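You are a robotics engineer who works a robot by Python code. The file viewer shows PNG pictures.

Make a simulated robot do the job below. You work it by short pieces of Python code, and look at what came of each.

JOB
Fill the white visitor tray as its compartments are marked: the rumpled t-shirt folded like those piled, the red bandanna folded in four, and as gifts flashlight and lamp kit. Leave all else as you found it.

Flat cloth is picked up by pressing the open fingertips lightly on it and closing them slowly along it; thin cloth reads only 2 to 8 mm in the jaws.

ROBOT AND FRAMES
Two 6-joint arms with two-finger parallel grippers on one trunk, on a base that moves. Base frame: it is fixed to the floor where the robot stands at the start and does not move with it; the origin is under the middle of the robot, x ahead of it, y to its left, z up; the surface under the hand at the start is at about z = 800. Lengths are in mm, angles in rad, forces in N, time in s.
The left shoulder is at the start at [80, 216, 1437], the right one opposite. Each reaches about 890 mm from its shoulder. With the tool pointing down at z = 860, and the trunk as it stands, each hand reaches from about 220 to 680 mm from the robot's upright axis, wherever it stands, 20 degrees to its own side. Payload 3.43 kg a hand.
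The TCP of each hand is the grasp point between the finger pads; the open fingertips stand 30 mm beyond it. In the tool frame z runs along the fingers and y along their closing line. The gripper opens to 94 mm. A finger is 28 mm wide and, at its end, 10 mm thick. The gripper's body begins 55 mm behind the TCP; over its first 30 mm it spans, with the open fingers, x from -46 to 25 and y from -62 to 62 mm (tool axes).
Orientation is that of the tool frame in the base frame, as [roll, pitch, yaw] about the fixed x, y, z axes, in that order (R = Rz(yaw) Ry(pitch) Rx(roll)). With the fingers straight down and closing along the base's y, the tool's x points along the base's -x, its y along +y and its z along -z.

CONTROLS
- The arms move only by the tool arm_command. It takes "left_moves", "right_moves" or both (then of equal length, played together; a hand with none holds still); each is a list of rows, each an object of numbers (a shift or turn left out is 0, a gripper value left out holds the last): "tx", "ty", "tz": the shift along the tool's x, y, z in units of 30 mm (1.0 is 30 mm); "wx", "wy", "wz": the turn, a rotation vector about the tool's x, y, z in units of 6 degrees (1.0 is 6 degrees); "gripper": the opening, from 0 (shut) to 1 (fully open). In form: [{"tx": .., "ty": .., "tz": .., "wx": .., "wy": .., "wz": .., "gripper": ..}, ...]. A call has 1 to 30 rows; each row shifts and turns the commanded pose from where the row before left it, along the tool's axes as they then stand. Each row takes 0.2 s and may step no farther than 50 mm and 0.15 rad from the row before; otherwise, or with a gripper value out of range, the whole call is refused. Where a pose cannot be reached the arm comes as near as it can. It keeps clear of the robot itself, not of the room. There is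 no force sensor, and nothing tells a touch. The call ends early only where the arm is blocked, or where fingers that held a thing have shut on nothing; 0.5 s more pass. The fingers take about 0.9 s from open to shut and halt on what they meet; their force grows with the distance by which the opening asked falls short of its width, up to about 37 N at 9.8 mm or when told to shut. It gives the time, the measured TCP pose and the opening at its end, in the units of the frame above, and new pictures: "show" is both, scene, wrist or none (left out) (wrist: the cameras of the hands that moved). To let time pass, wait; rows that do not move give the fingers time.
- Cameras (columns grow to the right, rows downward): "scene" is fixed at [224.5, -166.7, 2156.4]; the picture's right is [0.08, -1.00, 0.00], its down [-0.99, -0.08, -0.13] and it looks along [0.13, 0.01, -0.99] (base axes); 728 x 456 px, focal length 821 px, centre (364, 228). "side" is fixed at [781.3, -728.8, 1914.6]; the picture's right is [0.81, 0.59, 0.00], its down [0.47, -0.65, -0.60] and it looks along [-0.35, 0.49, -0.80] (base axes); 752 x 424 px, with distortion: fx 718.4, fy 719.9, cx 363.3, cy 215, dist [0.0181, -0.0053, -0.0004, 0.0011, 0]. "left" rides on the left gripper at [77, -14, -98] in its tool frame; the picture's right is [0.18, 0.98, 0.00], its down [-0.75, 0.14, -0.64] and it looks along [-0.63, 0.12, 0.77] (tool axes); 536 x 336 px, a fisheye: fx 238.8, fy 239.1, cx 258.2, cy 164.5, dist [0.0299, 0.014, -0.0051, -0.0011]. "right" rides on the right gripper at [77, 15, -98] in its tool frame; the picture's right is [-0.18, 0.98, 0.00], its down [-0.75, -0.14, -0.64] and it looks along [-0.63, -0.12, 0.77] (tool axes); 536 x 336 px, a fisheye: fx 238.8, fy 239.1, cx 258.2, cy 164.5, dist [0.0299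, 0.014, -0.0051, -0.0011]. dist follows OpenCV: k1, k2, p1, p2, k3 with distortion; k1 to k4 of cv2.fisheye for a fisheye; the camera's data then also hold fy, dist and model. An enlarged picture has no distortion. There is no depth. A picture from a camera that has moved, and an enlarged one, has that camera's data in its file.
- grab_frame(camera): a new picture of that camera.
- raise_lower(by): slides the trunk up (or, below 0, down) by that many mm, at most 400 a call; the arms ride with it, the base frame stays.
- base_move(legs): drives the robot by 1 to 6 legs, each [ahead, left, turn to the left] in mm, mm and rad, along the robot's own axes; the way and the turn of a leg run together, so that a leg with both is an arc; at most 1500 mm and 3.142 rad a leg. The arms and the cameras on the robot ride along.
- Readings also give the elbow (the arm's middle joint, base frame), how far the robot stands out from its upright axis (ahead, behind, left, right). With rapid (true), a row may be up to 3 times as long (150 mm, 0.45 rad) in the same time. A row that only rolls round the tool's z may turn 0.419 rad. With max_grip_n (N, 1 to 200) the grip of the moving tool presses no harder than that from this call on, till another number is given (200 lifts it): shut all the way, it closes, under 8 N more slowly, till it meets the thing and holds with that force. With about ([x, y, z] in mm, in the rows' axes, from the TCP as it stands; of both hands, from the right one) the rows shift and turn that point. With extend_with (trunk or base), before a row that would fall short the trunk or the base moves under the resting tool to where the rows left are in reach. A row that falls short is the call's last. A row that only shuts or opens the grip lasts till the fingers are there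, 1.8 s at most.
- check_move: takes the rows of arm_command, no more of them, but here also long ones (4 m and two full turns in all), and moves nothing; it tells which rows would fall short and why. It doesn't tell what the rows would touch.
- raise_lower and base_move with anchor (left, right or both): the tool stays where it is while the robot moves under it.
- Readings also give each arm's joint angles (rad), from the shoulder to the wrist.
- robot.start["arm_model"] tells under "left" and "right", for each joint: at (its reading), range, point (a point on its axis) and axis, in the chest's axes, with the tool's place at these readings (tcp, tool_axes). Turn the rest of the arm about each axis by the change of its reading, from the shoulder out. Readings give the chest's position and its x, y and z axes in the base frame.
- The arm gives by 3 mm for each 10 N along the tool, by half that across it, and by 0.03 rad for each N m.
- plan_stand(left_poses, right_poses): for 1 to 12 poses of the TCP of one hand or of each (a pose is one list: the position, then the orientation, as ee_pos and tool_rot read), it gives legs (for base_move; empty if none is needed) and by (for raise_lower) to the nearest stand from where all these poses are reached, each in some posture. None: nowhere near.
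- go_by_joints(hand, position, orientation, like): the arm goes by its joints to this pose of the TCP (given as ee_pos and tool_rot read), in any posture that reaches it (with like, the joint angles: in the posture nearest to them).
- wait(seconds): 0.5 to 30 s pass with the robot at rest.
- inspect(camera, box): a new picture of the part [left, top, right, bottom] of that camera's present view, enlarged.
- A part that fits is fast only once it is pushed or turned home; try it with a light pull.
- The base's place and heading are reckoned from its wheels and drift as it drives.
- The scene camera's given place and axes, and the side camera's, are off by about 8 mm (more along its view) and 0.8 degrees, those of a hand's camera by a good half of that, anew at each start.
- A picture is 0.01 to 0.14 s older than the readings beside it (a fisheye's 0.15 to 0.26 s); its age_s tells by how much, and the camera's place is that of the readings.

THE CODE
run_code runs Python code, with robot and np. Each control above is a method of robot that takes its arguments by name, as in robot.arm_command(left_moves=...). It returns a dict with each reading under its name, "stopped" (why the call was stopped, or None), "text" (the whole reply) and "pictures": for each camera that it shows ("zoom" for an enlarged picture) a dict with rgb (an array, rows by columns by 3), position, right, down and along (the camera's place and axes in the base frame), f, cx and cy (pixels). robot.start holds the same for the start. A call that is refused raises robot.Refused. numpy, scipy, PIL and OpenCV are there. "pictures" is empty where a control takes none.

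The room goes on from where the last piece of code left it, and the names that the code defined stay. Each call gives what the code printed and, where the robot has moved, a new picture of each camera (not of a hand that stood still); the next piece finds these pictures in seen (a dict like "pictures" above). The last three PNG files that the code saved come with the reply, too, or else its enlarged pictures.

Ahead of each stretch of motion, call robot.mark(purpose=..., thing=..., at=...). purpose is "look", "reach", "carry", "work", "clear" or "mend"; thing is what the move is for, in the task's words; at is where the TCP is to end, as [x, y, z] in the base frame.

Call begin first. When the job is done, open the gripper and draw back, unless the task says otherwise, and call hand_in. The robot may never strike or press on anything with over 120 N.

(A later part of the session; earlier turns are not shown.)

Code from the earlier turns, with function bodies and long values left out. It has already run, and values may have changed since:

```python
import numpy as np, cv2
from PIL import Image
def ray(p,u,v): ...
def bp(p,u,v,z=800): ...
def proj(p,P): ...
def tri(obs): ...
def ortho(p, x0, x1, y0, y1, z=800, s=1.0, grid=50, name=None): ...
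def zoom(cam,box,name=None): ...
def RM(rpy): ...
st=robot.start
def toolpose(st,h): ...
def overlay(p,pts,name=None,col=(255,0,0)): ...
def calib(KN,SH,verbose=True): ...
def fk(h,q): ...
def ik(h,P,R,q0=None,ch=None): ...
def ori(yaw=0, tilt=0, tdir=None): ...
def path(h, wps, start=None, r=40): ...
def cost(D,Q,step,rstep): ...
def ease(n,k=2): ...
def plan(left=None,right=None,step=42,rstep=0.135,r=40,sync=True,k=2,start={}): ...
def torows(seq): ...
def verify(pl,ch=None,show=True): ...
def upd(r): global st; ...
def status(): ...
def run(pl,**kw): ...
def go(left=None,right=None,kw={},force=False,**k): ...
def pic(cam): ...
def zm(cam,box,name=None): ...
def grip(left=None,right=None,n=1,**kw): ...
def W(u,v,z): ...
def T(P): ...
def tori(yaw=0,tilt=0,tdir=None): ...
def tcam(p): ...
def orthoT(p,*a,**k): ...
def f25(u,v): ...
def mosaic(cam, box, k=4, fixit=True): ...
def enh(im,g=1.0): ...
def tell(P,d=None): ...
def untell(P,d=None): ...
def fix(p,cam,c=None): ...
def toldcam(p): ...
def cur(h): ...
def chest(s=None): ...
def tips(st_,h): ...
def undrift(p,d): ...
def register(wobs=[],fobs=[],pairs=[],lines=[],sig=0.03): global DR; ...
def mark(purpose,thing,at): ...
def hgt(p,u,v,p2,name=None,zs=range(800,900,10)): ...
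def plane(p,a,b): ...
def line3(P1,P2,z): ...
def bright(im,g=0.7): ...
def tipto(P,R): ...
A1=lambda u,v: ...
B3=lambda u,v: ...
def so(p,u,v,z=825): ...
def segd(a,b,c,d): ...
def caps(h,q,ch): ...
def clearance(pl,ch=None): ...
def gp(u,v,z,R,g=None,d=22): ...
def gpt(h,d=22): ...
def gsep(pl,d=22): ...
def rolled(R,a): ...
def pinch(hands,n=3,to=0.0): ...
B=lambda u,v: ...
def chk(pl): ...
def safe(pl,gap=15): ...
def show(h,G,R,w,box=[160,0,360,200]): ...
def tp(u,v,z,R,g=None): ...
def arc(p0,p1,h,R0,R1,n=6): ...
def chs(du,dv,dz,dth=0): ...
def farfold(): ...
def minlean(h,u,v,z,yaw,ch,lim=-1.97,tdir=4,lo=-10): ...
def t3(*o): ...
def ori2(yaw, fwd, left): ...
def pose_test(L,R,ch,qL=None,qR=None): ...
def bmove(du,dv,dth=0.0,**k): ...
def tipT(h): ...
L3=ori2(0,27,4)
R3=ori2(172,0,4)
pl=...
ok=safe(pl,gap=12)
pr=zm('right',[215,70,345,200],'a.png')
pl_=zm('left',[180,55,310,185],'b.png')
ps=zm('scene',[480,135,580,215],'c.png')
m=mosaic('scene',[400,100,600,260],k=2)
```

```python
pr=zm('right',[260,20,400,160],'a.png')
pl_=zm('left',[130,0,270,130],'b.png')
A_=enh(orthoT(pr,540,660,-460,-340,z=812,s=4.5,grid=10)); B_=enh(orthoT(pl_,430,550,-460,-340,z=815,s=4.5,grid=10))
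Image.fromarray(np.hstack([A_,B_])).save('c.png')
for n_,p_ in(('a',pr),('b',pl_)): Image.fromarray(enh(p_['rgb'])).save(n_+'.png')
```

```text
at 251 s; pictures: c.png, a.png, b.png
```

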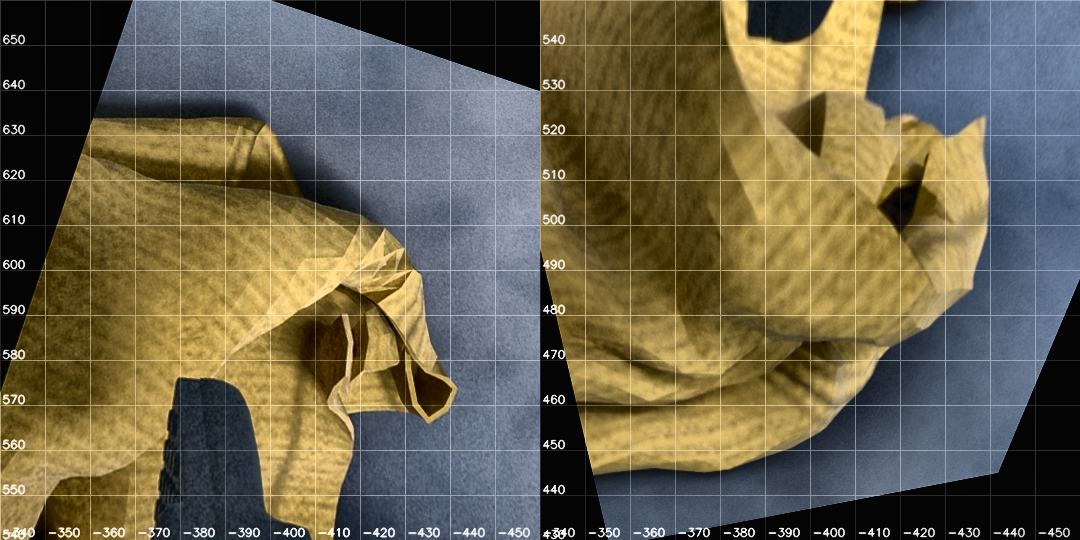

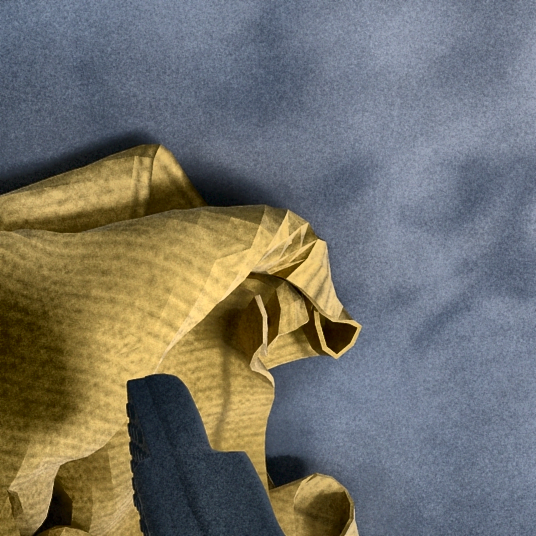

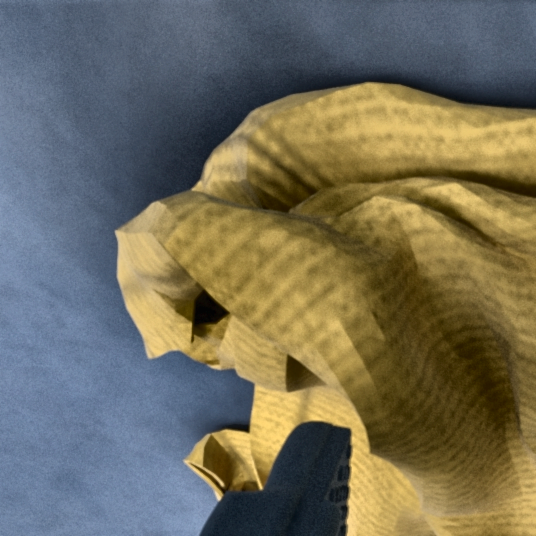

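```python
mark('reach','folded t-shirt',W(606,-408,836))
L3=ori2(0,27,3); L4=ori2(0,21,5); R3=ori2(172,0,2); R4=ori2(174,0,5)
pl=plan([tp(470,-338,866,L3,0.72),tp(470,-336,842,L3,0.74),tp(482,-404,834,L4,0.76),tp(485,-409,807.5,L4,0.76)],
        [tp(574,-333,870,R3,0.72),tp(570,-333,836,R3,0.74),tp(603,-404,828,R4,0.76),tp(606,-407,805.5,R4,0.76)],step=22,r=10)
ok=safe(pl,gap=12); print(ok); clearance(pl)
if ok: run(pl)
pr=zm('right',[150,20,400,200],'a.png')
pl_=zm('left',[150,0,400,190],'b.png')
ps=zm('scene',[420,105,600,245],'c.png')
```

```text
True
arm gap [52, 51, 50, 48, 48, 43, 37, 31, 26, 26, 27] lowest body z 873
left at [ 418.59779188 -466.96130907  838.6       ] err [-0.8  0.3  3.2] rot err 0.017 w 71.6
right at [ 550.21219579 -481.67248445  838.4       ] err [-0.1  0.2  3. ] rot err 0.007 w 71.0
at 253 s; pictures: scene, right, left, side, a.png, b.png, c.png
```

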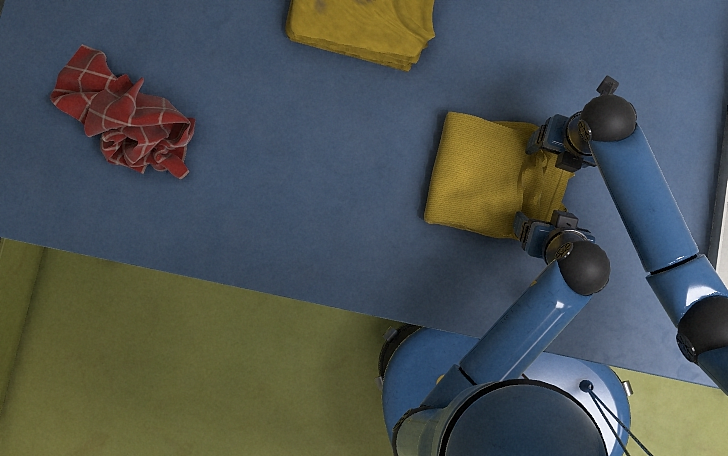

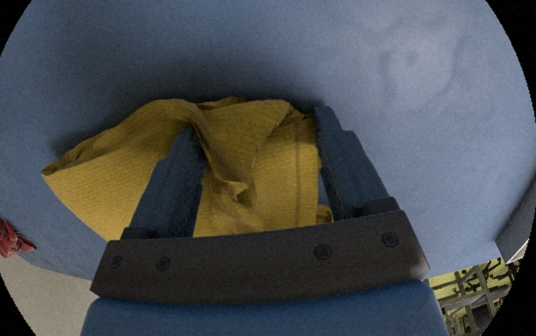

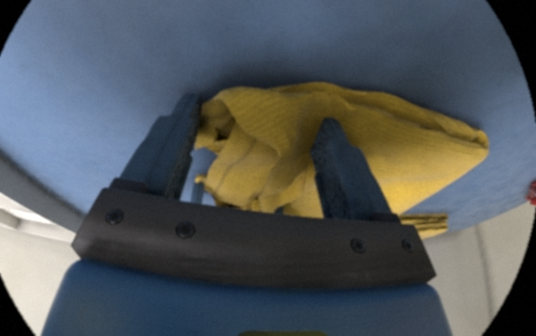

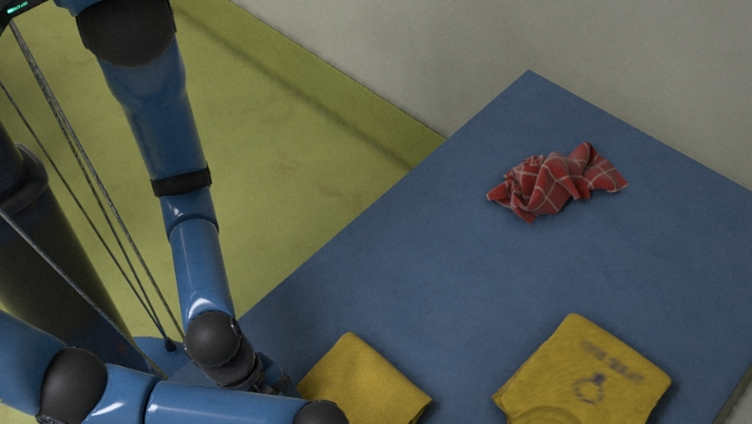

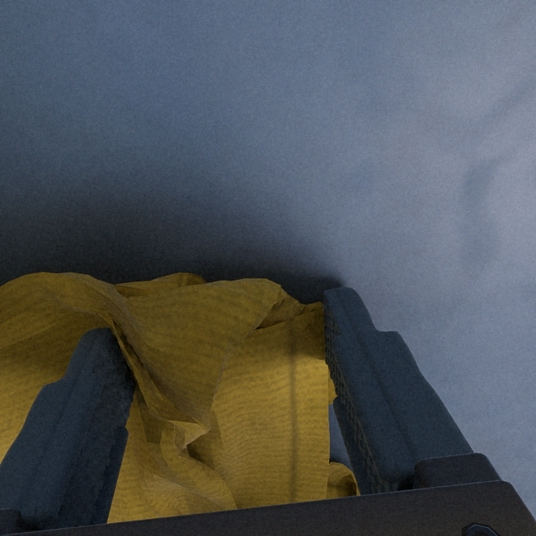

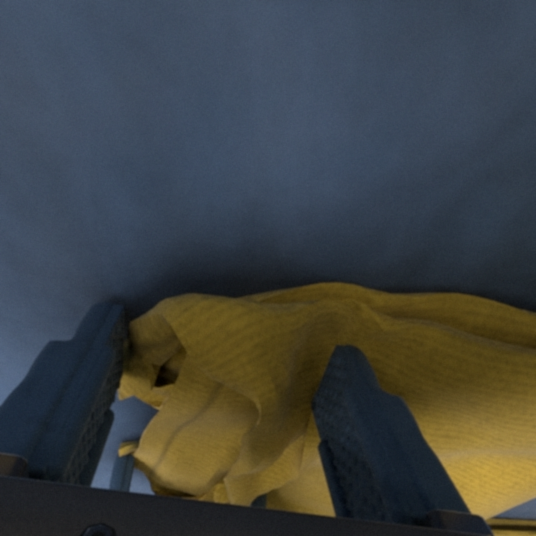

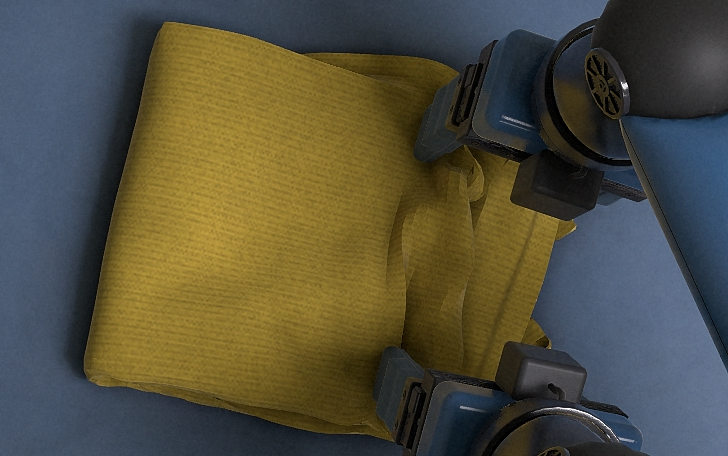

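```python
pr=zm('right',[205,75,345,215],'a.png')
pl_=zm('left',[165,60,305,200],'b.png')
for n_,p_ in(('a',pr),('b',pl_)): Image.fromarray(enh(p_['rgb'])).save(n_+'.png')
m=mosaic('scene',[400,90,620,260],k=2); Image.fromarray(enh(orthoT(m,420,660,-480,-190,z=815,s=3.6,grid=20))).save('c.png')
print(tipT('left'),tipT('right'))
for px in((190,275),): pass
print('R shoulder corner',T(bp(pr,130,68,808)).round())
```

```text
[ 484.4 -408.4  810.8] [ 606.1 -406.8  808.5]
R shoulder corner [ 639. -408.  808.]
at 253 s; pictures: a.png, b.png, c.png
```

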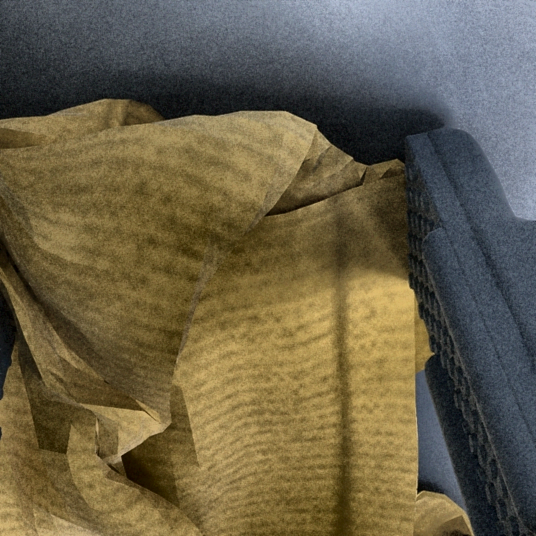

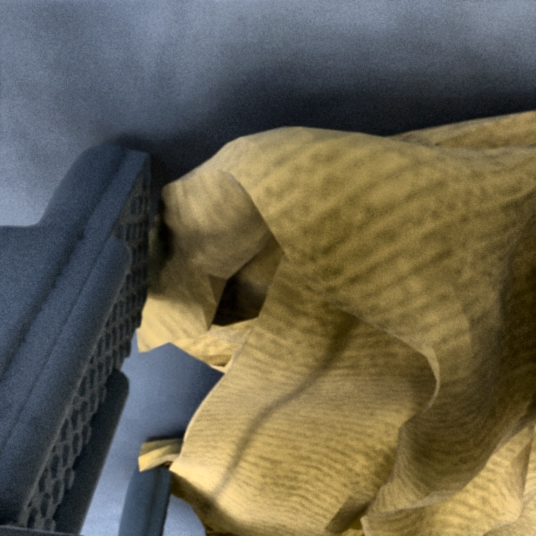

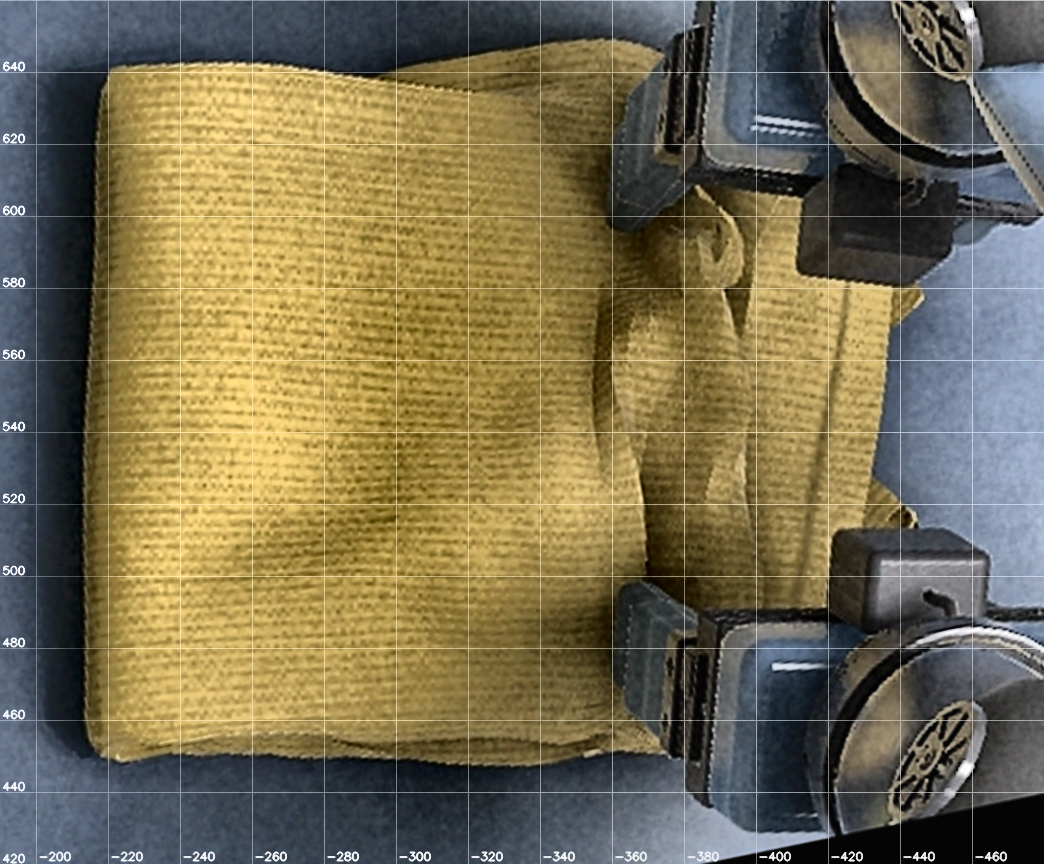

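```python
L5=ori2(0,21,10); R5=ori2(174,0,10)
pl=plan([tp(485,-410,807,L5,0.76)],[tp(606,-409,804.8,R5,0.76)],step=22)
ok=safe(pl,gap=12); print(ok)
if ok:
    run(pl); pinch(['left','right'],n=4)
pr=zm('right',[170,50,340,200],'a.png')
pl_=zm('left',[180,40,350,190],'b.png')
for n_,p_ in(('a',pr),('b',pl_)): Image.fromarray(enh(p_['rgb'])).save(n_+'.png')
ps=zm('scene',[430,105,610,245],'c.png'); print(tipT('left'),tipT('right'))
```

```text
True
left at [ 418.99672787 -469.47941353  838.8       ] err [-0.1  1.2  4.2] rot err 0.017 w 70.0
right at [ 550.1872981  -484.77399701  839.4       ] err [0.5 1.6 5.1] rot err 0.013 w 70.6
pinch None 257.5 8.6 12.5 [ 474.9 -416.4  838.7] [ 607.  -413.3  838. ]
[ 485.5 -411.5  811.1] [ 607.  -407.8  808.5]
at 259 s; pictures: scene, right, left, side, a.png, b.png, c.png
```

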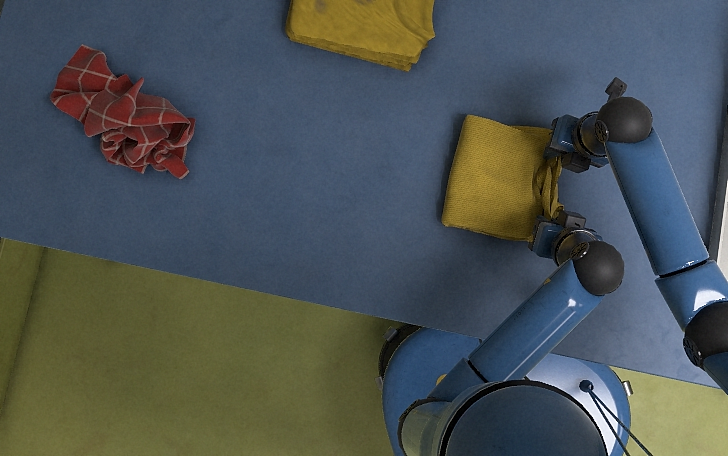

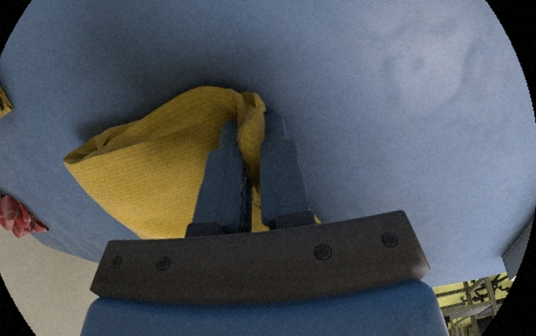

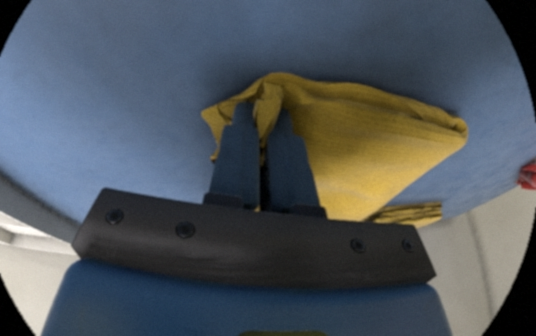

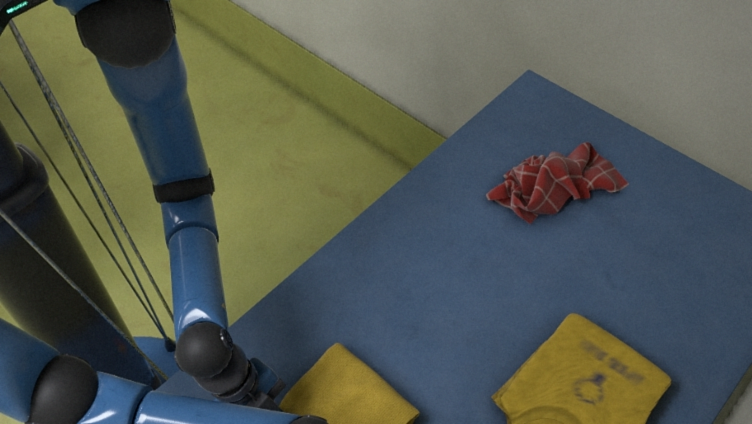

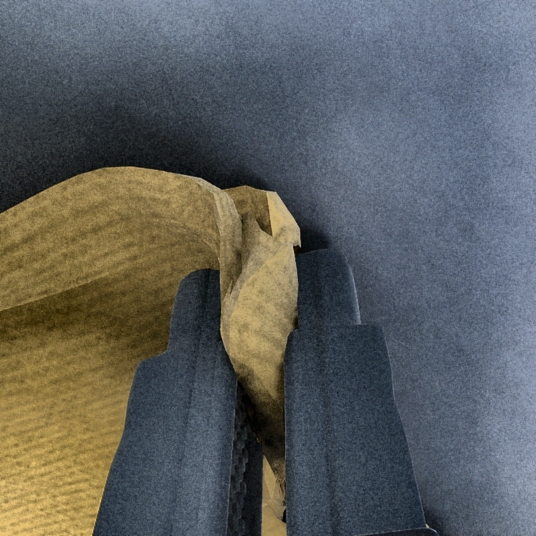

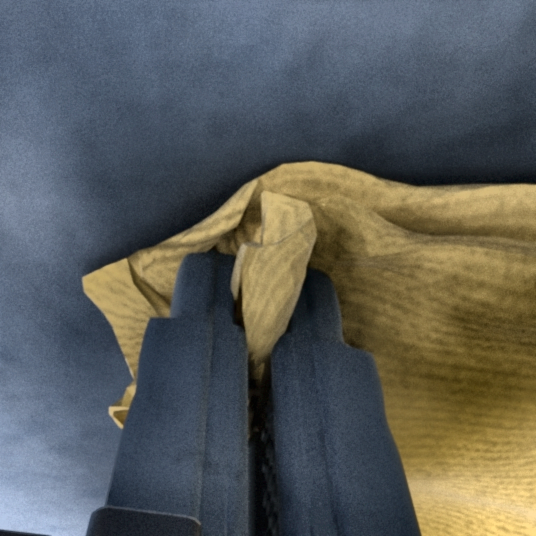

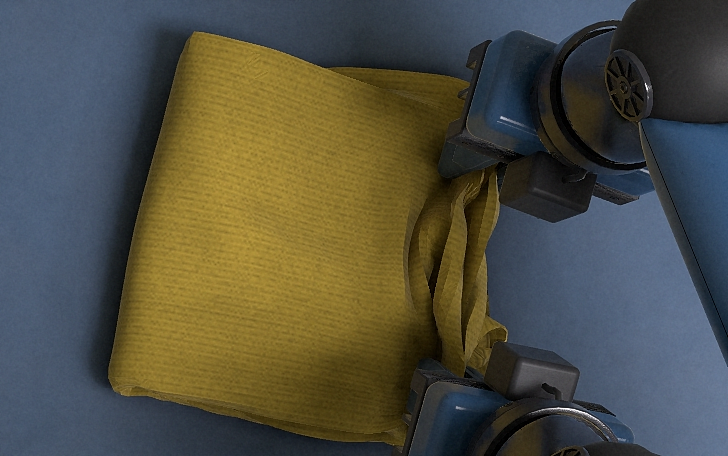

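```python
for px in((83,278),(129,258),(215,215),(262,175),(136,383)): print(px,T(bp(pl_,*px,805)).round(1),T(bp(pl_,*px,812)).round(1))
ch=chest(); Rn=tp(606,-408,806,R5)
for f_,s_ in((21,10),(21,20),(15,20),(10,20),(15,15)):
    print(f_,s_,end=' '); pose_test(tp(483,-434,809,ori2(0,f_,s_)),Rn,ch)
for f_,s_ in((21,20),(15,20),(10,20)):
    print('R20',f_,s_,end=' '); pose_test(tp(483,-434,809,ori2(0,f_,s_)),tp(606,-408,806,ori2(174,0,22)),ch)
for dv in(-80,-140):
  for f_,s_ in((15,20),(10,20)):
    print(dv,f_,s_,end=' '); pose_test(tp(483,-434,809,ori2(0,f_,s_)),tp(606,-408,806,ori2(174,0,16)),chs(0,dv,0))
```

```text
(83, 278) [ 482.7 -446.3  805. ] [ 474.5 -446.1  812. ]
(129, 258) [ 475.8 -437.3  805. ] [ 468.2 -437.8  812. ]
(215, 215) [ 462.6 -422.1  805. ] [ 455.9 -423.7  812. ]
(262, 175) [ 452.3 -415.4  805. ] [ 446.5 -417.5  812. ]
(136, 383) [ 522.5 -433.   805. ] [ 511.4 -433.8  812. ]
21 10 L [-0.63 -0.19  0.    1.94 -0.35 -1.56  0.62] 0.0 R [-0.59  0.5   0.    1.08  0.15 -1.5  -2.48] 0.0 gap [3 2 1]
21 20 L [-0.72 -0.12  0.    1.84 -0.49 -1.68  0.68] 0.0 R [-0.59  0.5   0.    1.08  0.15 -1.5  -2.48] 0.0 gap [-23   2   1]
15 20 L [-0.68 -0.07  0.    1.81 -0.43 -1.76  0.62] 0.0 R [-0.59  0.5   0.    1.08  0.15 -1.5  -2.48] 0.0 gap [-38   2   1]
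10 20 L [-0.64 -0.02  0.    1.78 -0.39 -1.82  0.58] 0.0 R [-0.59  0.5   0.    1.08  0.15 -1.5  -2.48] 0.0 gap [-51   2   1]
15 15 L [-0.63 -0.1   0.    1.87 -0.36 -1.71  0.6 ] 0.0 R [-0.59  0.5   0.    1.08  0.15 -1.5  -2.48] 0.0 gap [-28   2   1]
R20 21 20 L [-0.72 -0.12  0.    1.84 -0.49 -1.68  0.68] 0.0 R [-0.51  0.43  0.    1.16  0.34 -1.42 -2.58] 0.0 gap [-7  2  1]
R20 15 20 L [-0.68 -0.07  0.    1.81 -0.43 -1.76  0.62] 0.0 R [-0.51  0.43  0.    1.16  0.34 -1.42 -2.58] 0.0 gap [-21   2   1]
R20 10 20 L [-0.64 -0.02  0.    1.78 -0.39 -1.82  0.58] 0.0 R [-0.51  0.43  0.    1.16  0.34 -1.42 -2.58] 0.0 gap [-32   2   1]
-80 15 20 L [-0.46 -0.19  0.    1.93 -0.42 -1.67  0.43] 0.0 R [-0.67  0.64  0.    0.84  0.23 -1.31 -2.43] 0.0 gap [-3  2  1]
-80 10 20 L [-0.44 -0.14  0.    1.9  -0.39 -1.75  0.39] 0.0 R [-0.67  0.64  0.    0.84  0.23 -1.31 -2.43] 0.0 gap [-18   2   1]
-140 15 20 L [-0.26 -0.25  0.    1.99 -0.4  -1.58  0.25] 0.0 R [-0.75  0.95  0.    0.22  0.25 -1.   -2.42] 0.4 gap [33  2  1]
-140 10 20 L [-0.24 -0.2   0.    1.95 -0.38 -1.67  0.21] 0.0 R [-0.75  0.95  0.    0.22  0.25 -1.   -2.42] 0.4 gap [16  2  1]
at 259 s; pictures: none, as the robot has not moved
```

```python
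mark('mend','folded t-shirt',W(479,-417,840))
L6=ori2(-45,25,5)
pl=plan([tp(484,-413,826,ori2(-10,23,8),0.4),tp(479,-417,828,L6,0.6),tp(479,-417,811,L6,0.6)],step=14,rstep=0.2,r=6)
pl=plan([tp(484,-413,826,ori2(-10,23,8),0.4),tp(479,-417,828,L6,0.6),tp(479,-417,811,L6,0.6)],step=14,rstep=0.14,r=6)
ok=safe(pl,gap=10); clearance(pl); print(ok)
if ok:
    grip(left=0.22)
    pl=plan([tp(484,-413,826,ori2(-10,23,8),0.4),tp(479,-417,828,L6,0.6),tp(479,-417,811,L6,0.6)],step=14,rstep=0.14,r=6)
    run(pl)
pl_=zm('left',[150,30,380,200],'b.png'); Image.fromarray(enh(pl_['rgb'])).save('b.png')
ps=zm('scene',[430,105,610,275],'c.png'); print(tipT('left'),tipT('right'))
```

```text
arm gap [20, 22, 26, 30, 33, 36, 39, 42, 44, 45] lowest body z 862
True
grip None 20.8 12.5 [415.2, -448.0, 837.8] [546.8, -455.6, 838.0]
left at [ 409.87115669 -472.41436677  843.        ] err [-0.7  1.7  4.9] rot err 0.016 w 54.8
[ 477.9 -415.7  815.8] [ 607.  -407.7  808.5]
at 262 s; pictures: scene, left, side, b.png, c.png
```

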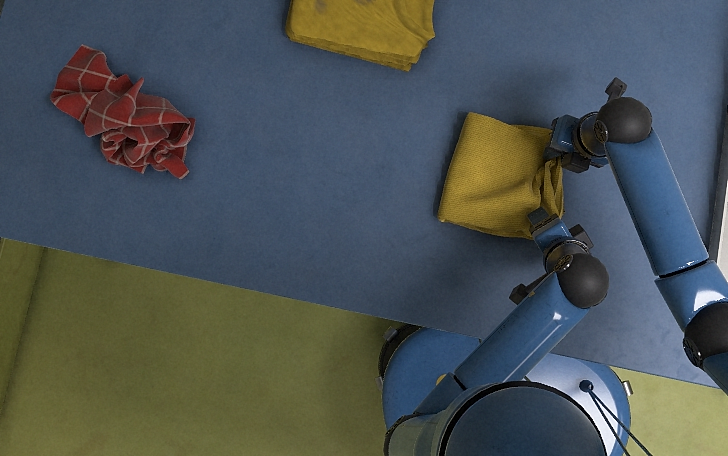

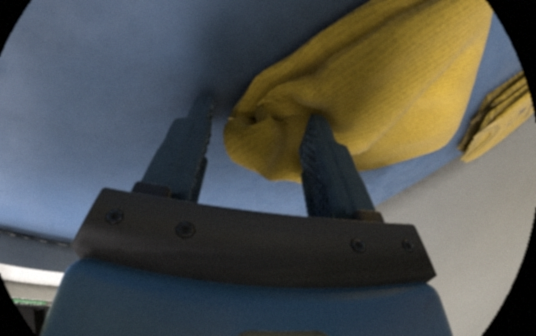

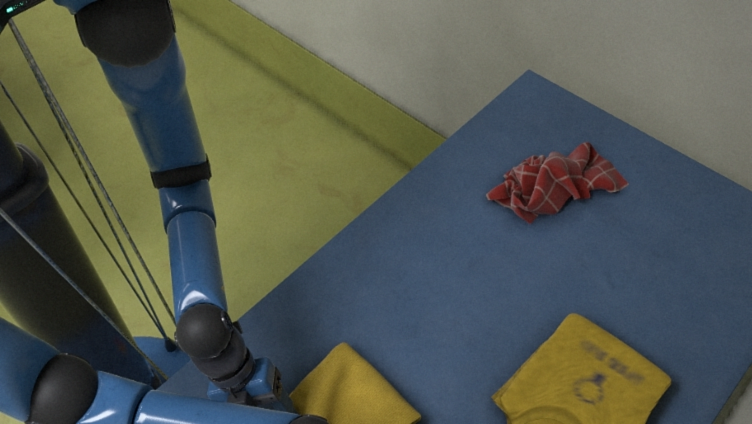

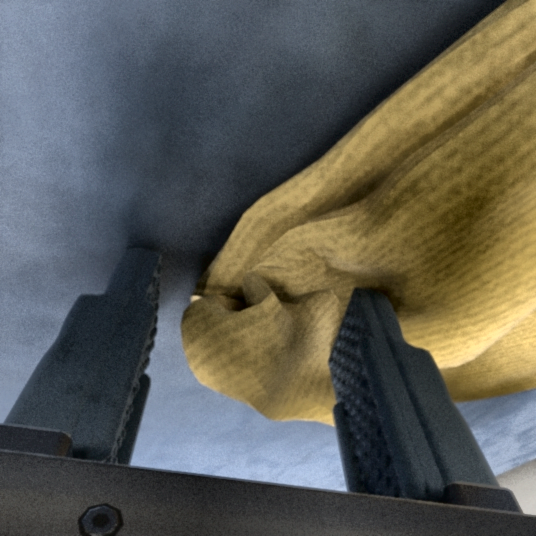

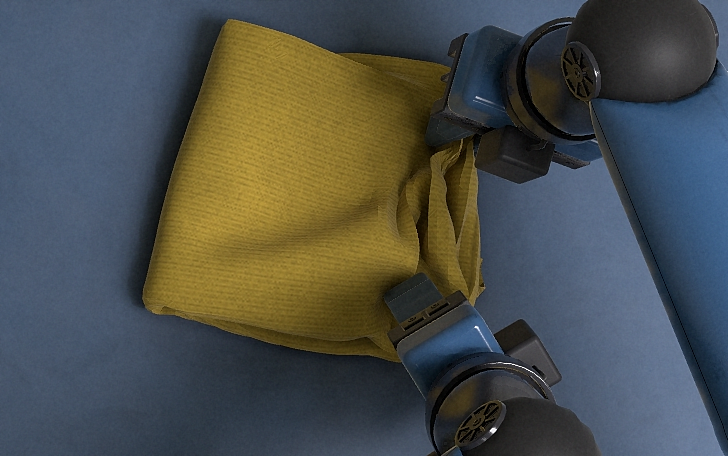

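```python
def pinchdown(spec,n=6):
    # spec: {hand:(p0,p1,R,g0)} fingertip points in table frame; close while easing from p0 to p1
    pl={}
    for h,(p0,p1,R,g0) in spec.items():
        seq=[(*cur(h),g0)]
        for i in range(1,n+1):
            s=i/n; p=np.array(p0)*(1-s)+np.array(p1)*s; w=tp(*p,R); seq.append((w[0],R,g0*(1-s)))
        seq.append((seq[-1][0],R,0.0))
        pl[h]=seq
    return pl
```

```text
at 262 s; pictures: none, as the robot has not moved
```

```python
p,R=cur('left'); up=np.array([0,0,5.0])
seq=[(p,R,0.6),(p+up,R,0.6)]+[(p+up,R,g) for g in(0.45,0.3,0.15,0.0)]
run({'left':seq})
print(tipT('left'),tipT('right'),st['left_gripper_width'],st['right_gripper_width'])
pl_=zm('left',[170,30,370,200],'b.png'); Image.fromarray(enh(pl_['rgb'])).save('b.png')
ps=zm('scene',[430,105,610,275],'c.png')
```

```text
left at [ 410.38685661 -472.03482284  838.3       ] err [ 0.5  0.4 -9.7] rot err 0.014 w 7.9
[ 478.6 -415.   811.2] [ 607.3 -407.9  808.5] 7.9 12.5
at 269 s; pictures: scene, left, side, b.png, c.png
```

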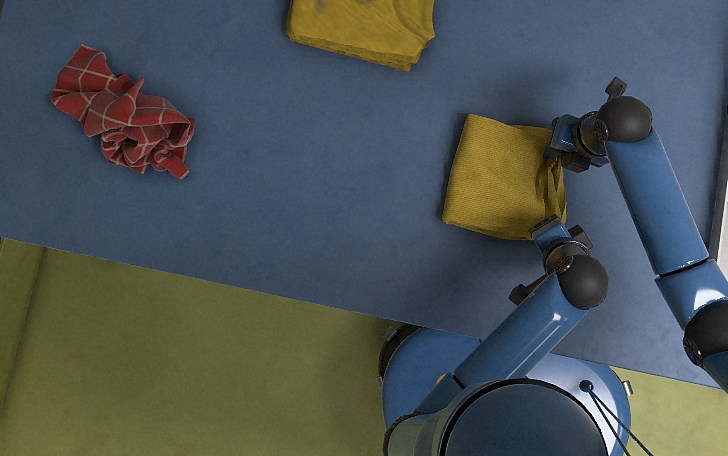

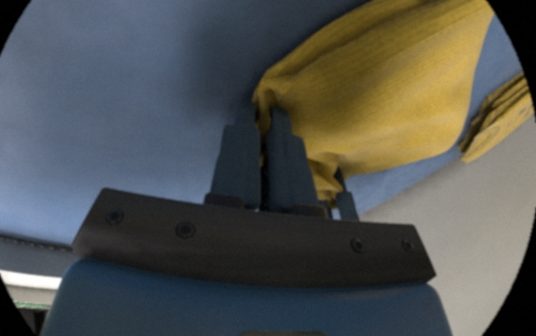

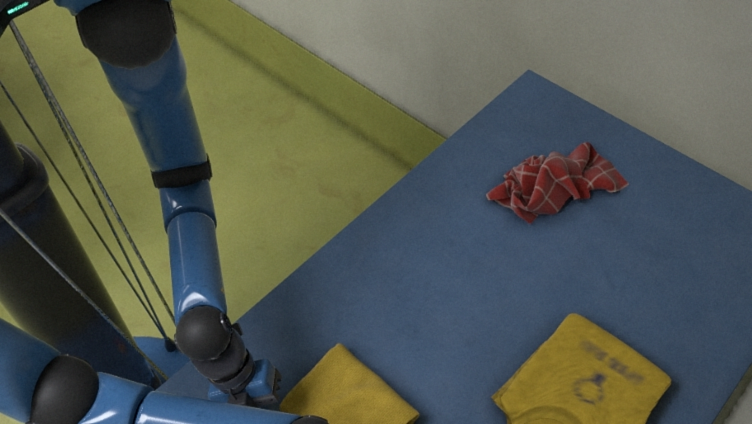

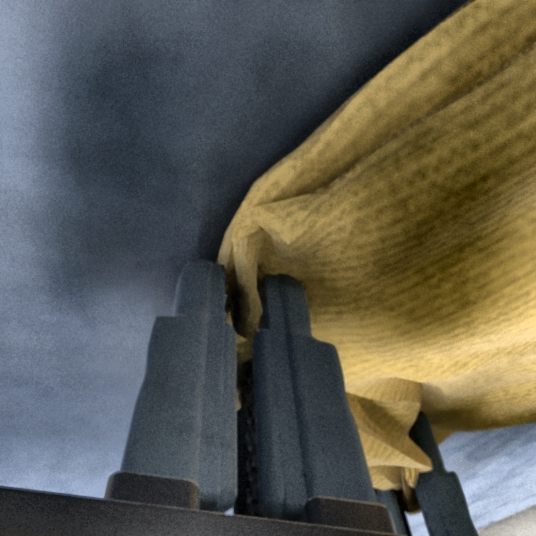

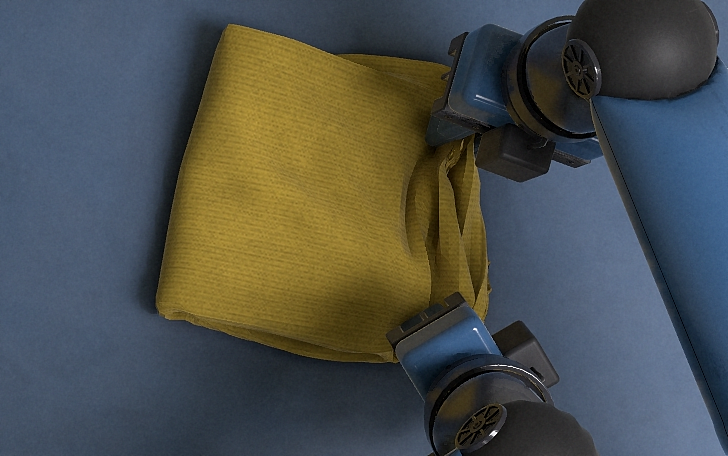

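```python
def pairwp(cu,cv,z,psi,Ls,Rs,sep=130):
    e=np.array([np.cos(np.radians(psi)),np.sin(np.radians(psi))])*sep/2
    return tp(cu-e[0],cv-e[1],z,ori2(*Ls),0),tp(cu+e[0],cv+e[1],z,ori2(*Rs),0)
def simplan(wps,start,ch,q0=None,**k):
    pl=plan([w[0] for w in wps],[w[1] for w in wps],start={'left':start[0][:2],'right':start[1][:2]},**k)
    q={h:np.array(st[h+'_joint angles']) if q0 is None else q0[h] for h in pl}; out=[];E=[];Q={h:[] for h in pl}
    for i in range(len(pl['left'])):
        C={};ee=0
        for h in pl:
            q[h],e=ik(h,pl[h][i][0],pl[h][i][1],q[h],ch); C[h]=caps(h,q[h],ch); ee=max(ee,e); Q[h].append(q[h])
        out.append(int(min(segd(a,b,c,d)-r1-r2 for a,b,r1 in C['left'] for c,d,r2 in C['right']))); E.append(int(ee))
    print('gap',out,'\nerr',E)
    for h in pl: print(h,np.min(Q[h],0).round(2),np.max(Q[h],0).round(2))
    return pl,q
s0=(cur('left'),cur('right'))
w1=pairwp(544,-385,880,2,(-25,33,5),(175,5,8)); w2=pairwp(546,-350,955,0,(-10,40,2),(172,16,8))
_,q=simplan([w1,w2],s0,chs(0,0,0))
up=lambda w,dz:tuple((a[0]+[0,0,dz],a[1],0) for a in w)
w3=pairwp(520,-470,1080,-45,(-50,42,-20),(130,25,14)); w4=pairwp(490,-590,1080,-90,(-92,32,-32),(88,32,12))
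_,q=simplan([w3,w4],up(w2,125),chs(0,0,125),q)
sh=lambda w,du,dv,dz:tuple((a[0]+W(du,dv,dz)-W(0,0,0),a[1],0) for a in w)
w5=sh(w4,-30,-243,-50)
w6=pairwp(480,-833,985,-90,(-95,25,-30),(88,25,10)); w7=pairwp(560,-833,890,-90,(-105,0,-28),(88,0,6)); w8=pairwp(612,-833,835,-90,(-115,-12,-22),(88,-14,5))
_,q=simplan([w6,w7,w8],w5,chs(-30,-243,75),q)
```

```text
gap [47, 48, 50, 52, 53, 55, 55, 51, 49] 
err [0, 0, 0, 0, 0, 0, 0, 3, 4]
left [-0.55 -0.45  0.    2.03 -0.34 -1.41 -0.21] [-0.33 -0.3   0.    2.5  -0.26 -1.38  0.14]
right [-0.76  0.5   0.    1.09 -0.08 -1.72 -2.48] [-0.58  0.53  0.    1.48  0.16 -1.5  -2.29]
gap [49, 52, 57, 67, 74, 78, 83, 87, 89, 88, 89, 92, 97, 99] 
err [4, 5, 7, 9, 11, 11, 9, 6, 0, 0, 0, 0, 0, 0]
left [-0.49 -0.45  0.    2.34 -0.26 -1.41 -1.06] [-0.33 -0.26  0.    2.5   0.18 -1.23  0.14]
right [-0.76 -0.32  0.    1.48 -0.08 -1.74 -2.29] [-0.18  0.53  0.    2.46  0.09 -1.56 -1.35]
gap [99, 99, 99, 99, 98, 98, 98, 97, 92, 88] 
err [0, 0, 0, 0, 0, 0, 0, 0, 0, 0]
left [-0.49 -0.26  0.    0.71  0.18 -1.55 -1.83] [-0.24  0.6   0.    2.34  0.47 -1.38 -1.06]
right [-0.18 -0.32  0.    0.75  0.09 -1.76 -1.45] [-0.12  0.61  0.    2.46  0.11 -1.56 -1.35]
at 269 s; pictures: none, as the robot has not moved
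```

```python
mark('carry','folded t-shirt',W(612,-833,865))
w1=pairwp(552,-385,882,2,(-25,30,5),(175,5,8)); w2=pairwp(575,-352,958,0,(-10,35,2),(172,16,8))
pl=plan([w1[0],w2[0]],[w1[1],w2[1]],step=34,r=40)
ok=safe(pl); print(ok); gsep(pl,30)
if ok: run(pl)
Image.fromarray(np.hstack([pic('left')['rgb'],pic('right')['rgb']])).resize((1608,504)).save('a.png')
ps=zm('scene',[430,75,610,245],'c.png'); pd=zm('side',[240,290,460,424],'b.png')
```

```text
True
sep [128, 129, 129, 129, 129, 129, 130, 130, 130]
left at [ 446.53170329 -412.04148939  979.9       ] err [ 1.5 -0.6 -2.7] rot err 0.006 w 7.3
right at [ 581.64984246 -431.69774711  979.2       ] err [-0.9  0.2 -7.4] rot err 0.011 w 11.6
at 272 s; pictures: scene, right, left, side, a.png, c.png, b.png
```

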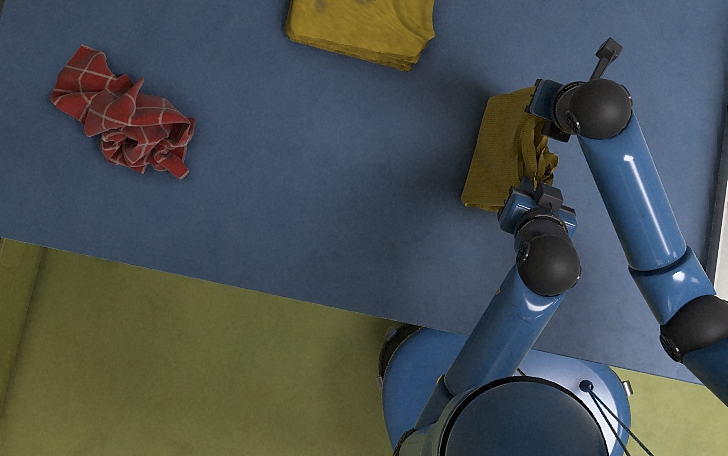

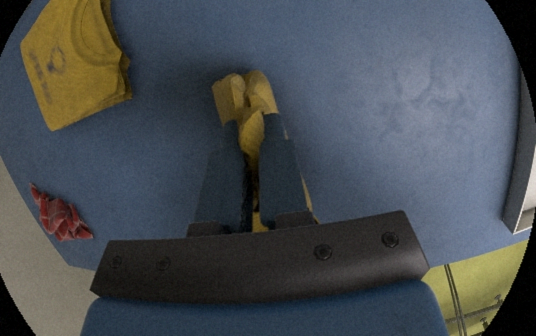

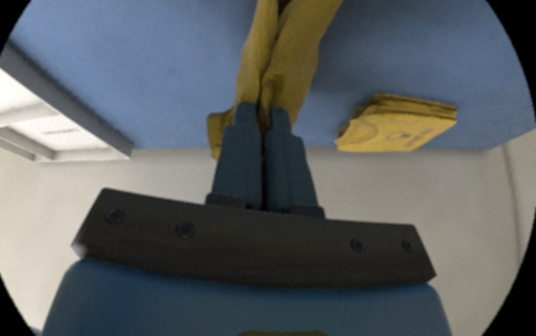

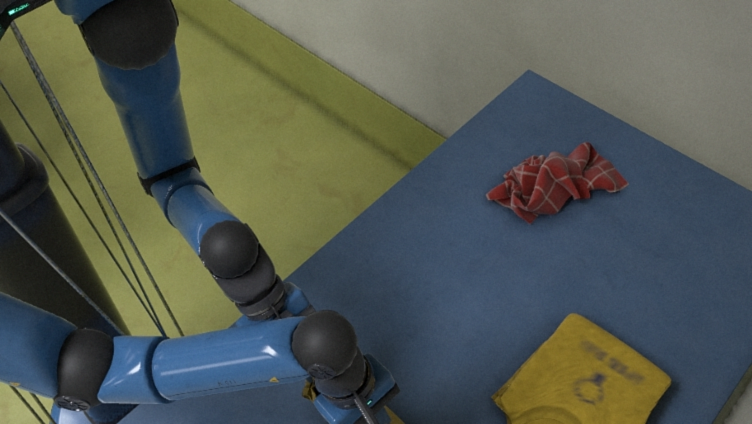

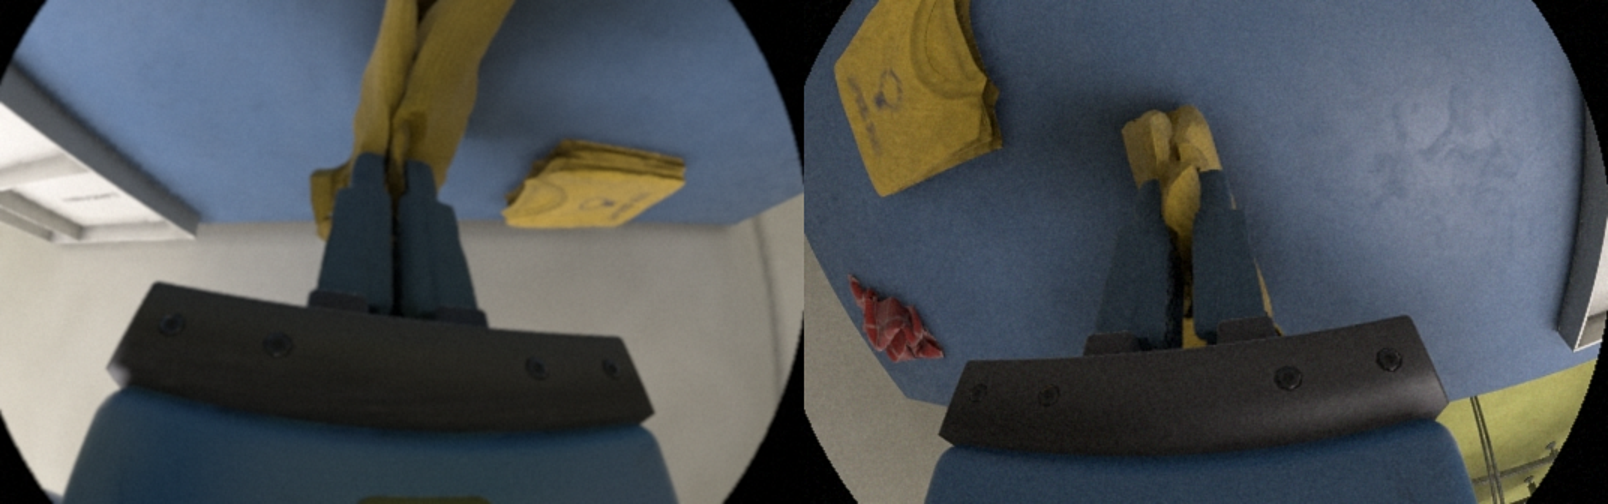

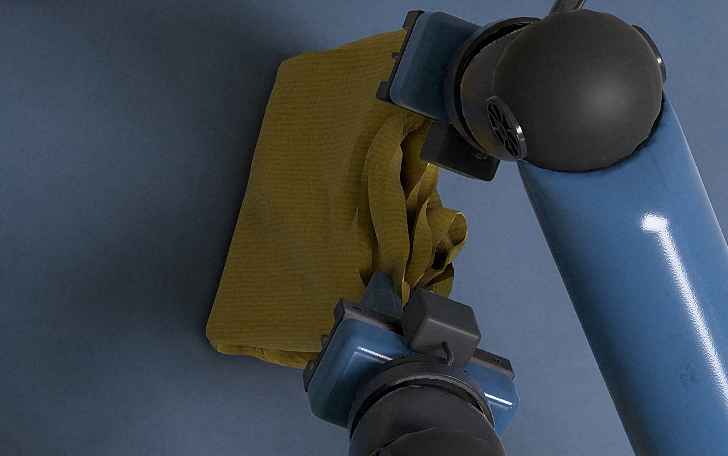

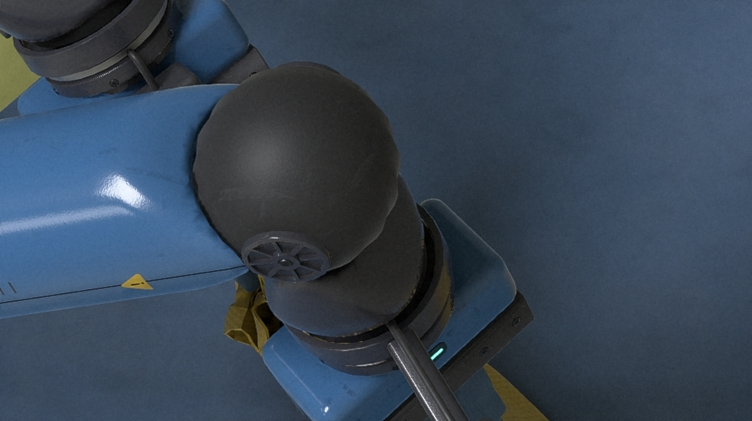

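```python
r_=robot.raise_lower(by=95); upd(r_)
w3=pairwp(550,-470,1050,-45,(-50,36,-18),(130,24,14)); w4=pairwp(500,-585,1050,-90,(-92,28,-30),(88,28,10))
pl=plan([w3[0],w4[0]],[w3[1],w4[1]],step=34,rstep=0.115,r=80)
ok=safe(pl); print(ok); gsep(pl,30)
if ok: run(pl)
pL=pic('left'); pR=pic('right')
Image.fromarray(np.hstack([pL['rgb'],pR['rgb']])).resize((1608,504)).save('a.png')
ps=zm('scene',[560,60,728,360],'c.png')
Image.fromarray(np.hstack([orthoT(pL,330,980,-1120,-640,z=840,s=1.3,grid=50),orthoT(pR,330,980,-1120,-640,z=840,s=1.3,grid=50)])).save('b.png')
```

```text
True
sep [127, 126, 122, 119, 118, 118, 119, 120, 120, 120, 119, 119, 120, 124, 127, 129]
left at [ 421.51088401 -563.55692954 1074.1       ] err [ 0.9 -0.4  0.5] rot err 0.003 w 7.3
right at [ 400.7122963  -709.63796441 1076.2       ] err [-0.1  0.4  0. ] rot err 0.004 w 11.2
at 278 s; pictures: scene, right, left, side, a.png, c.png, b.png
```

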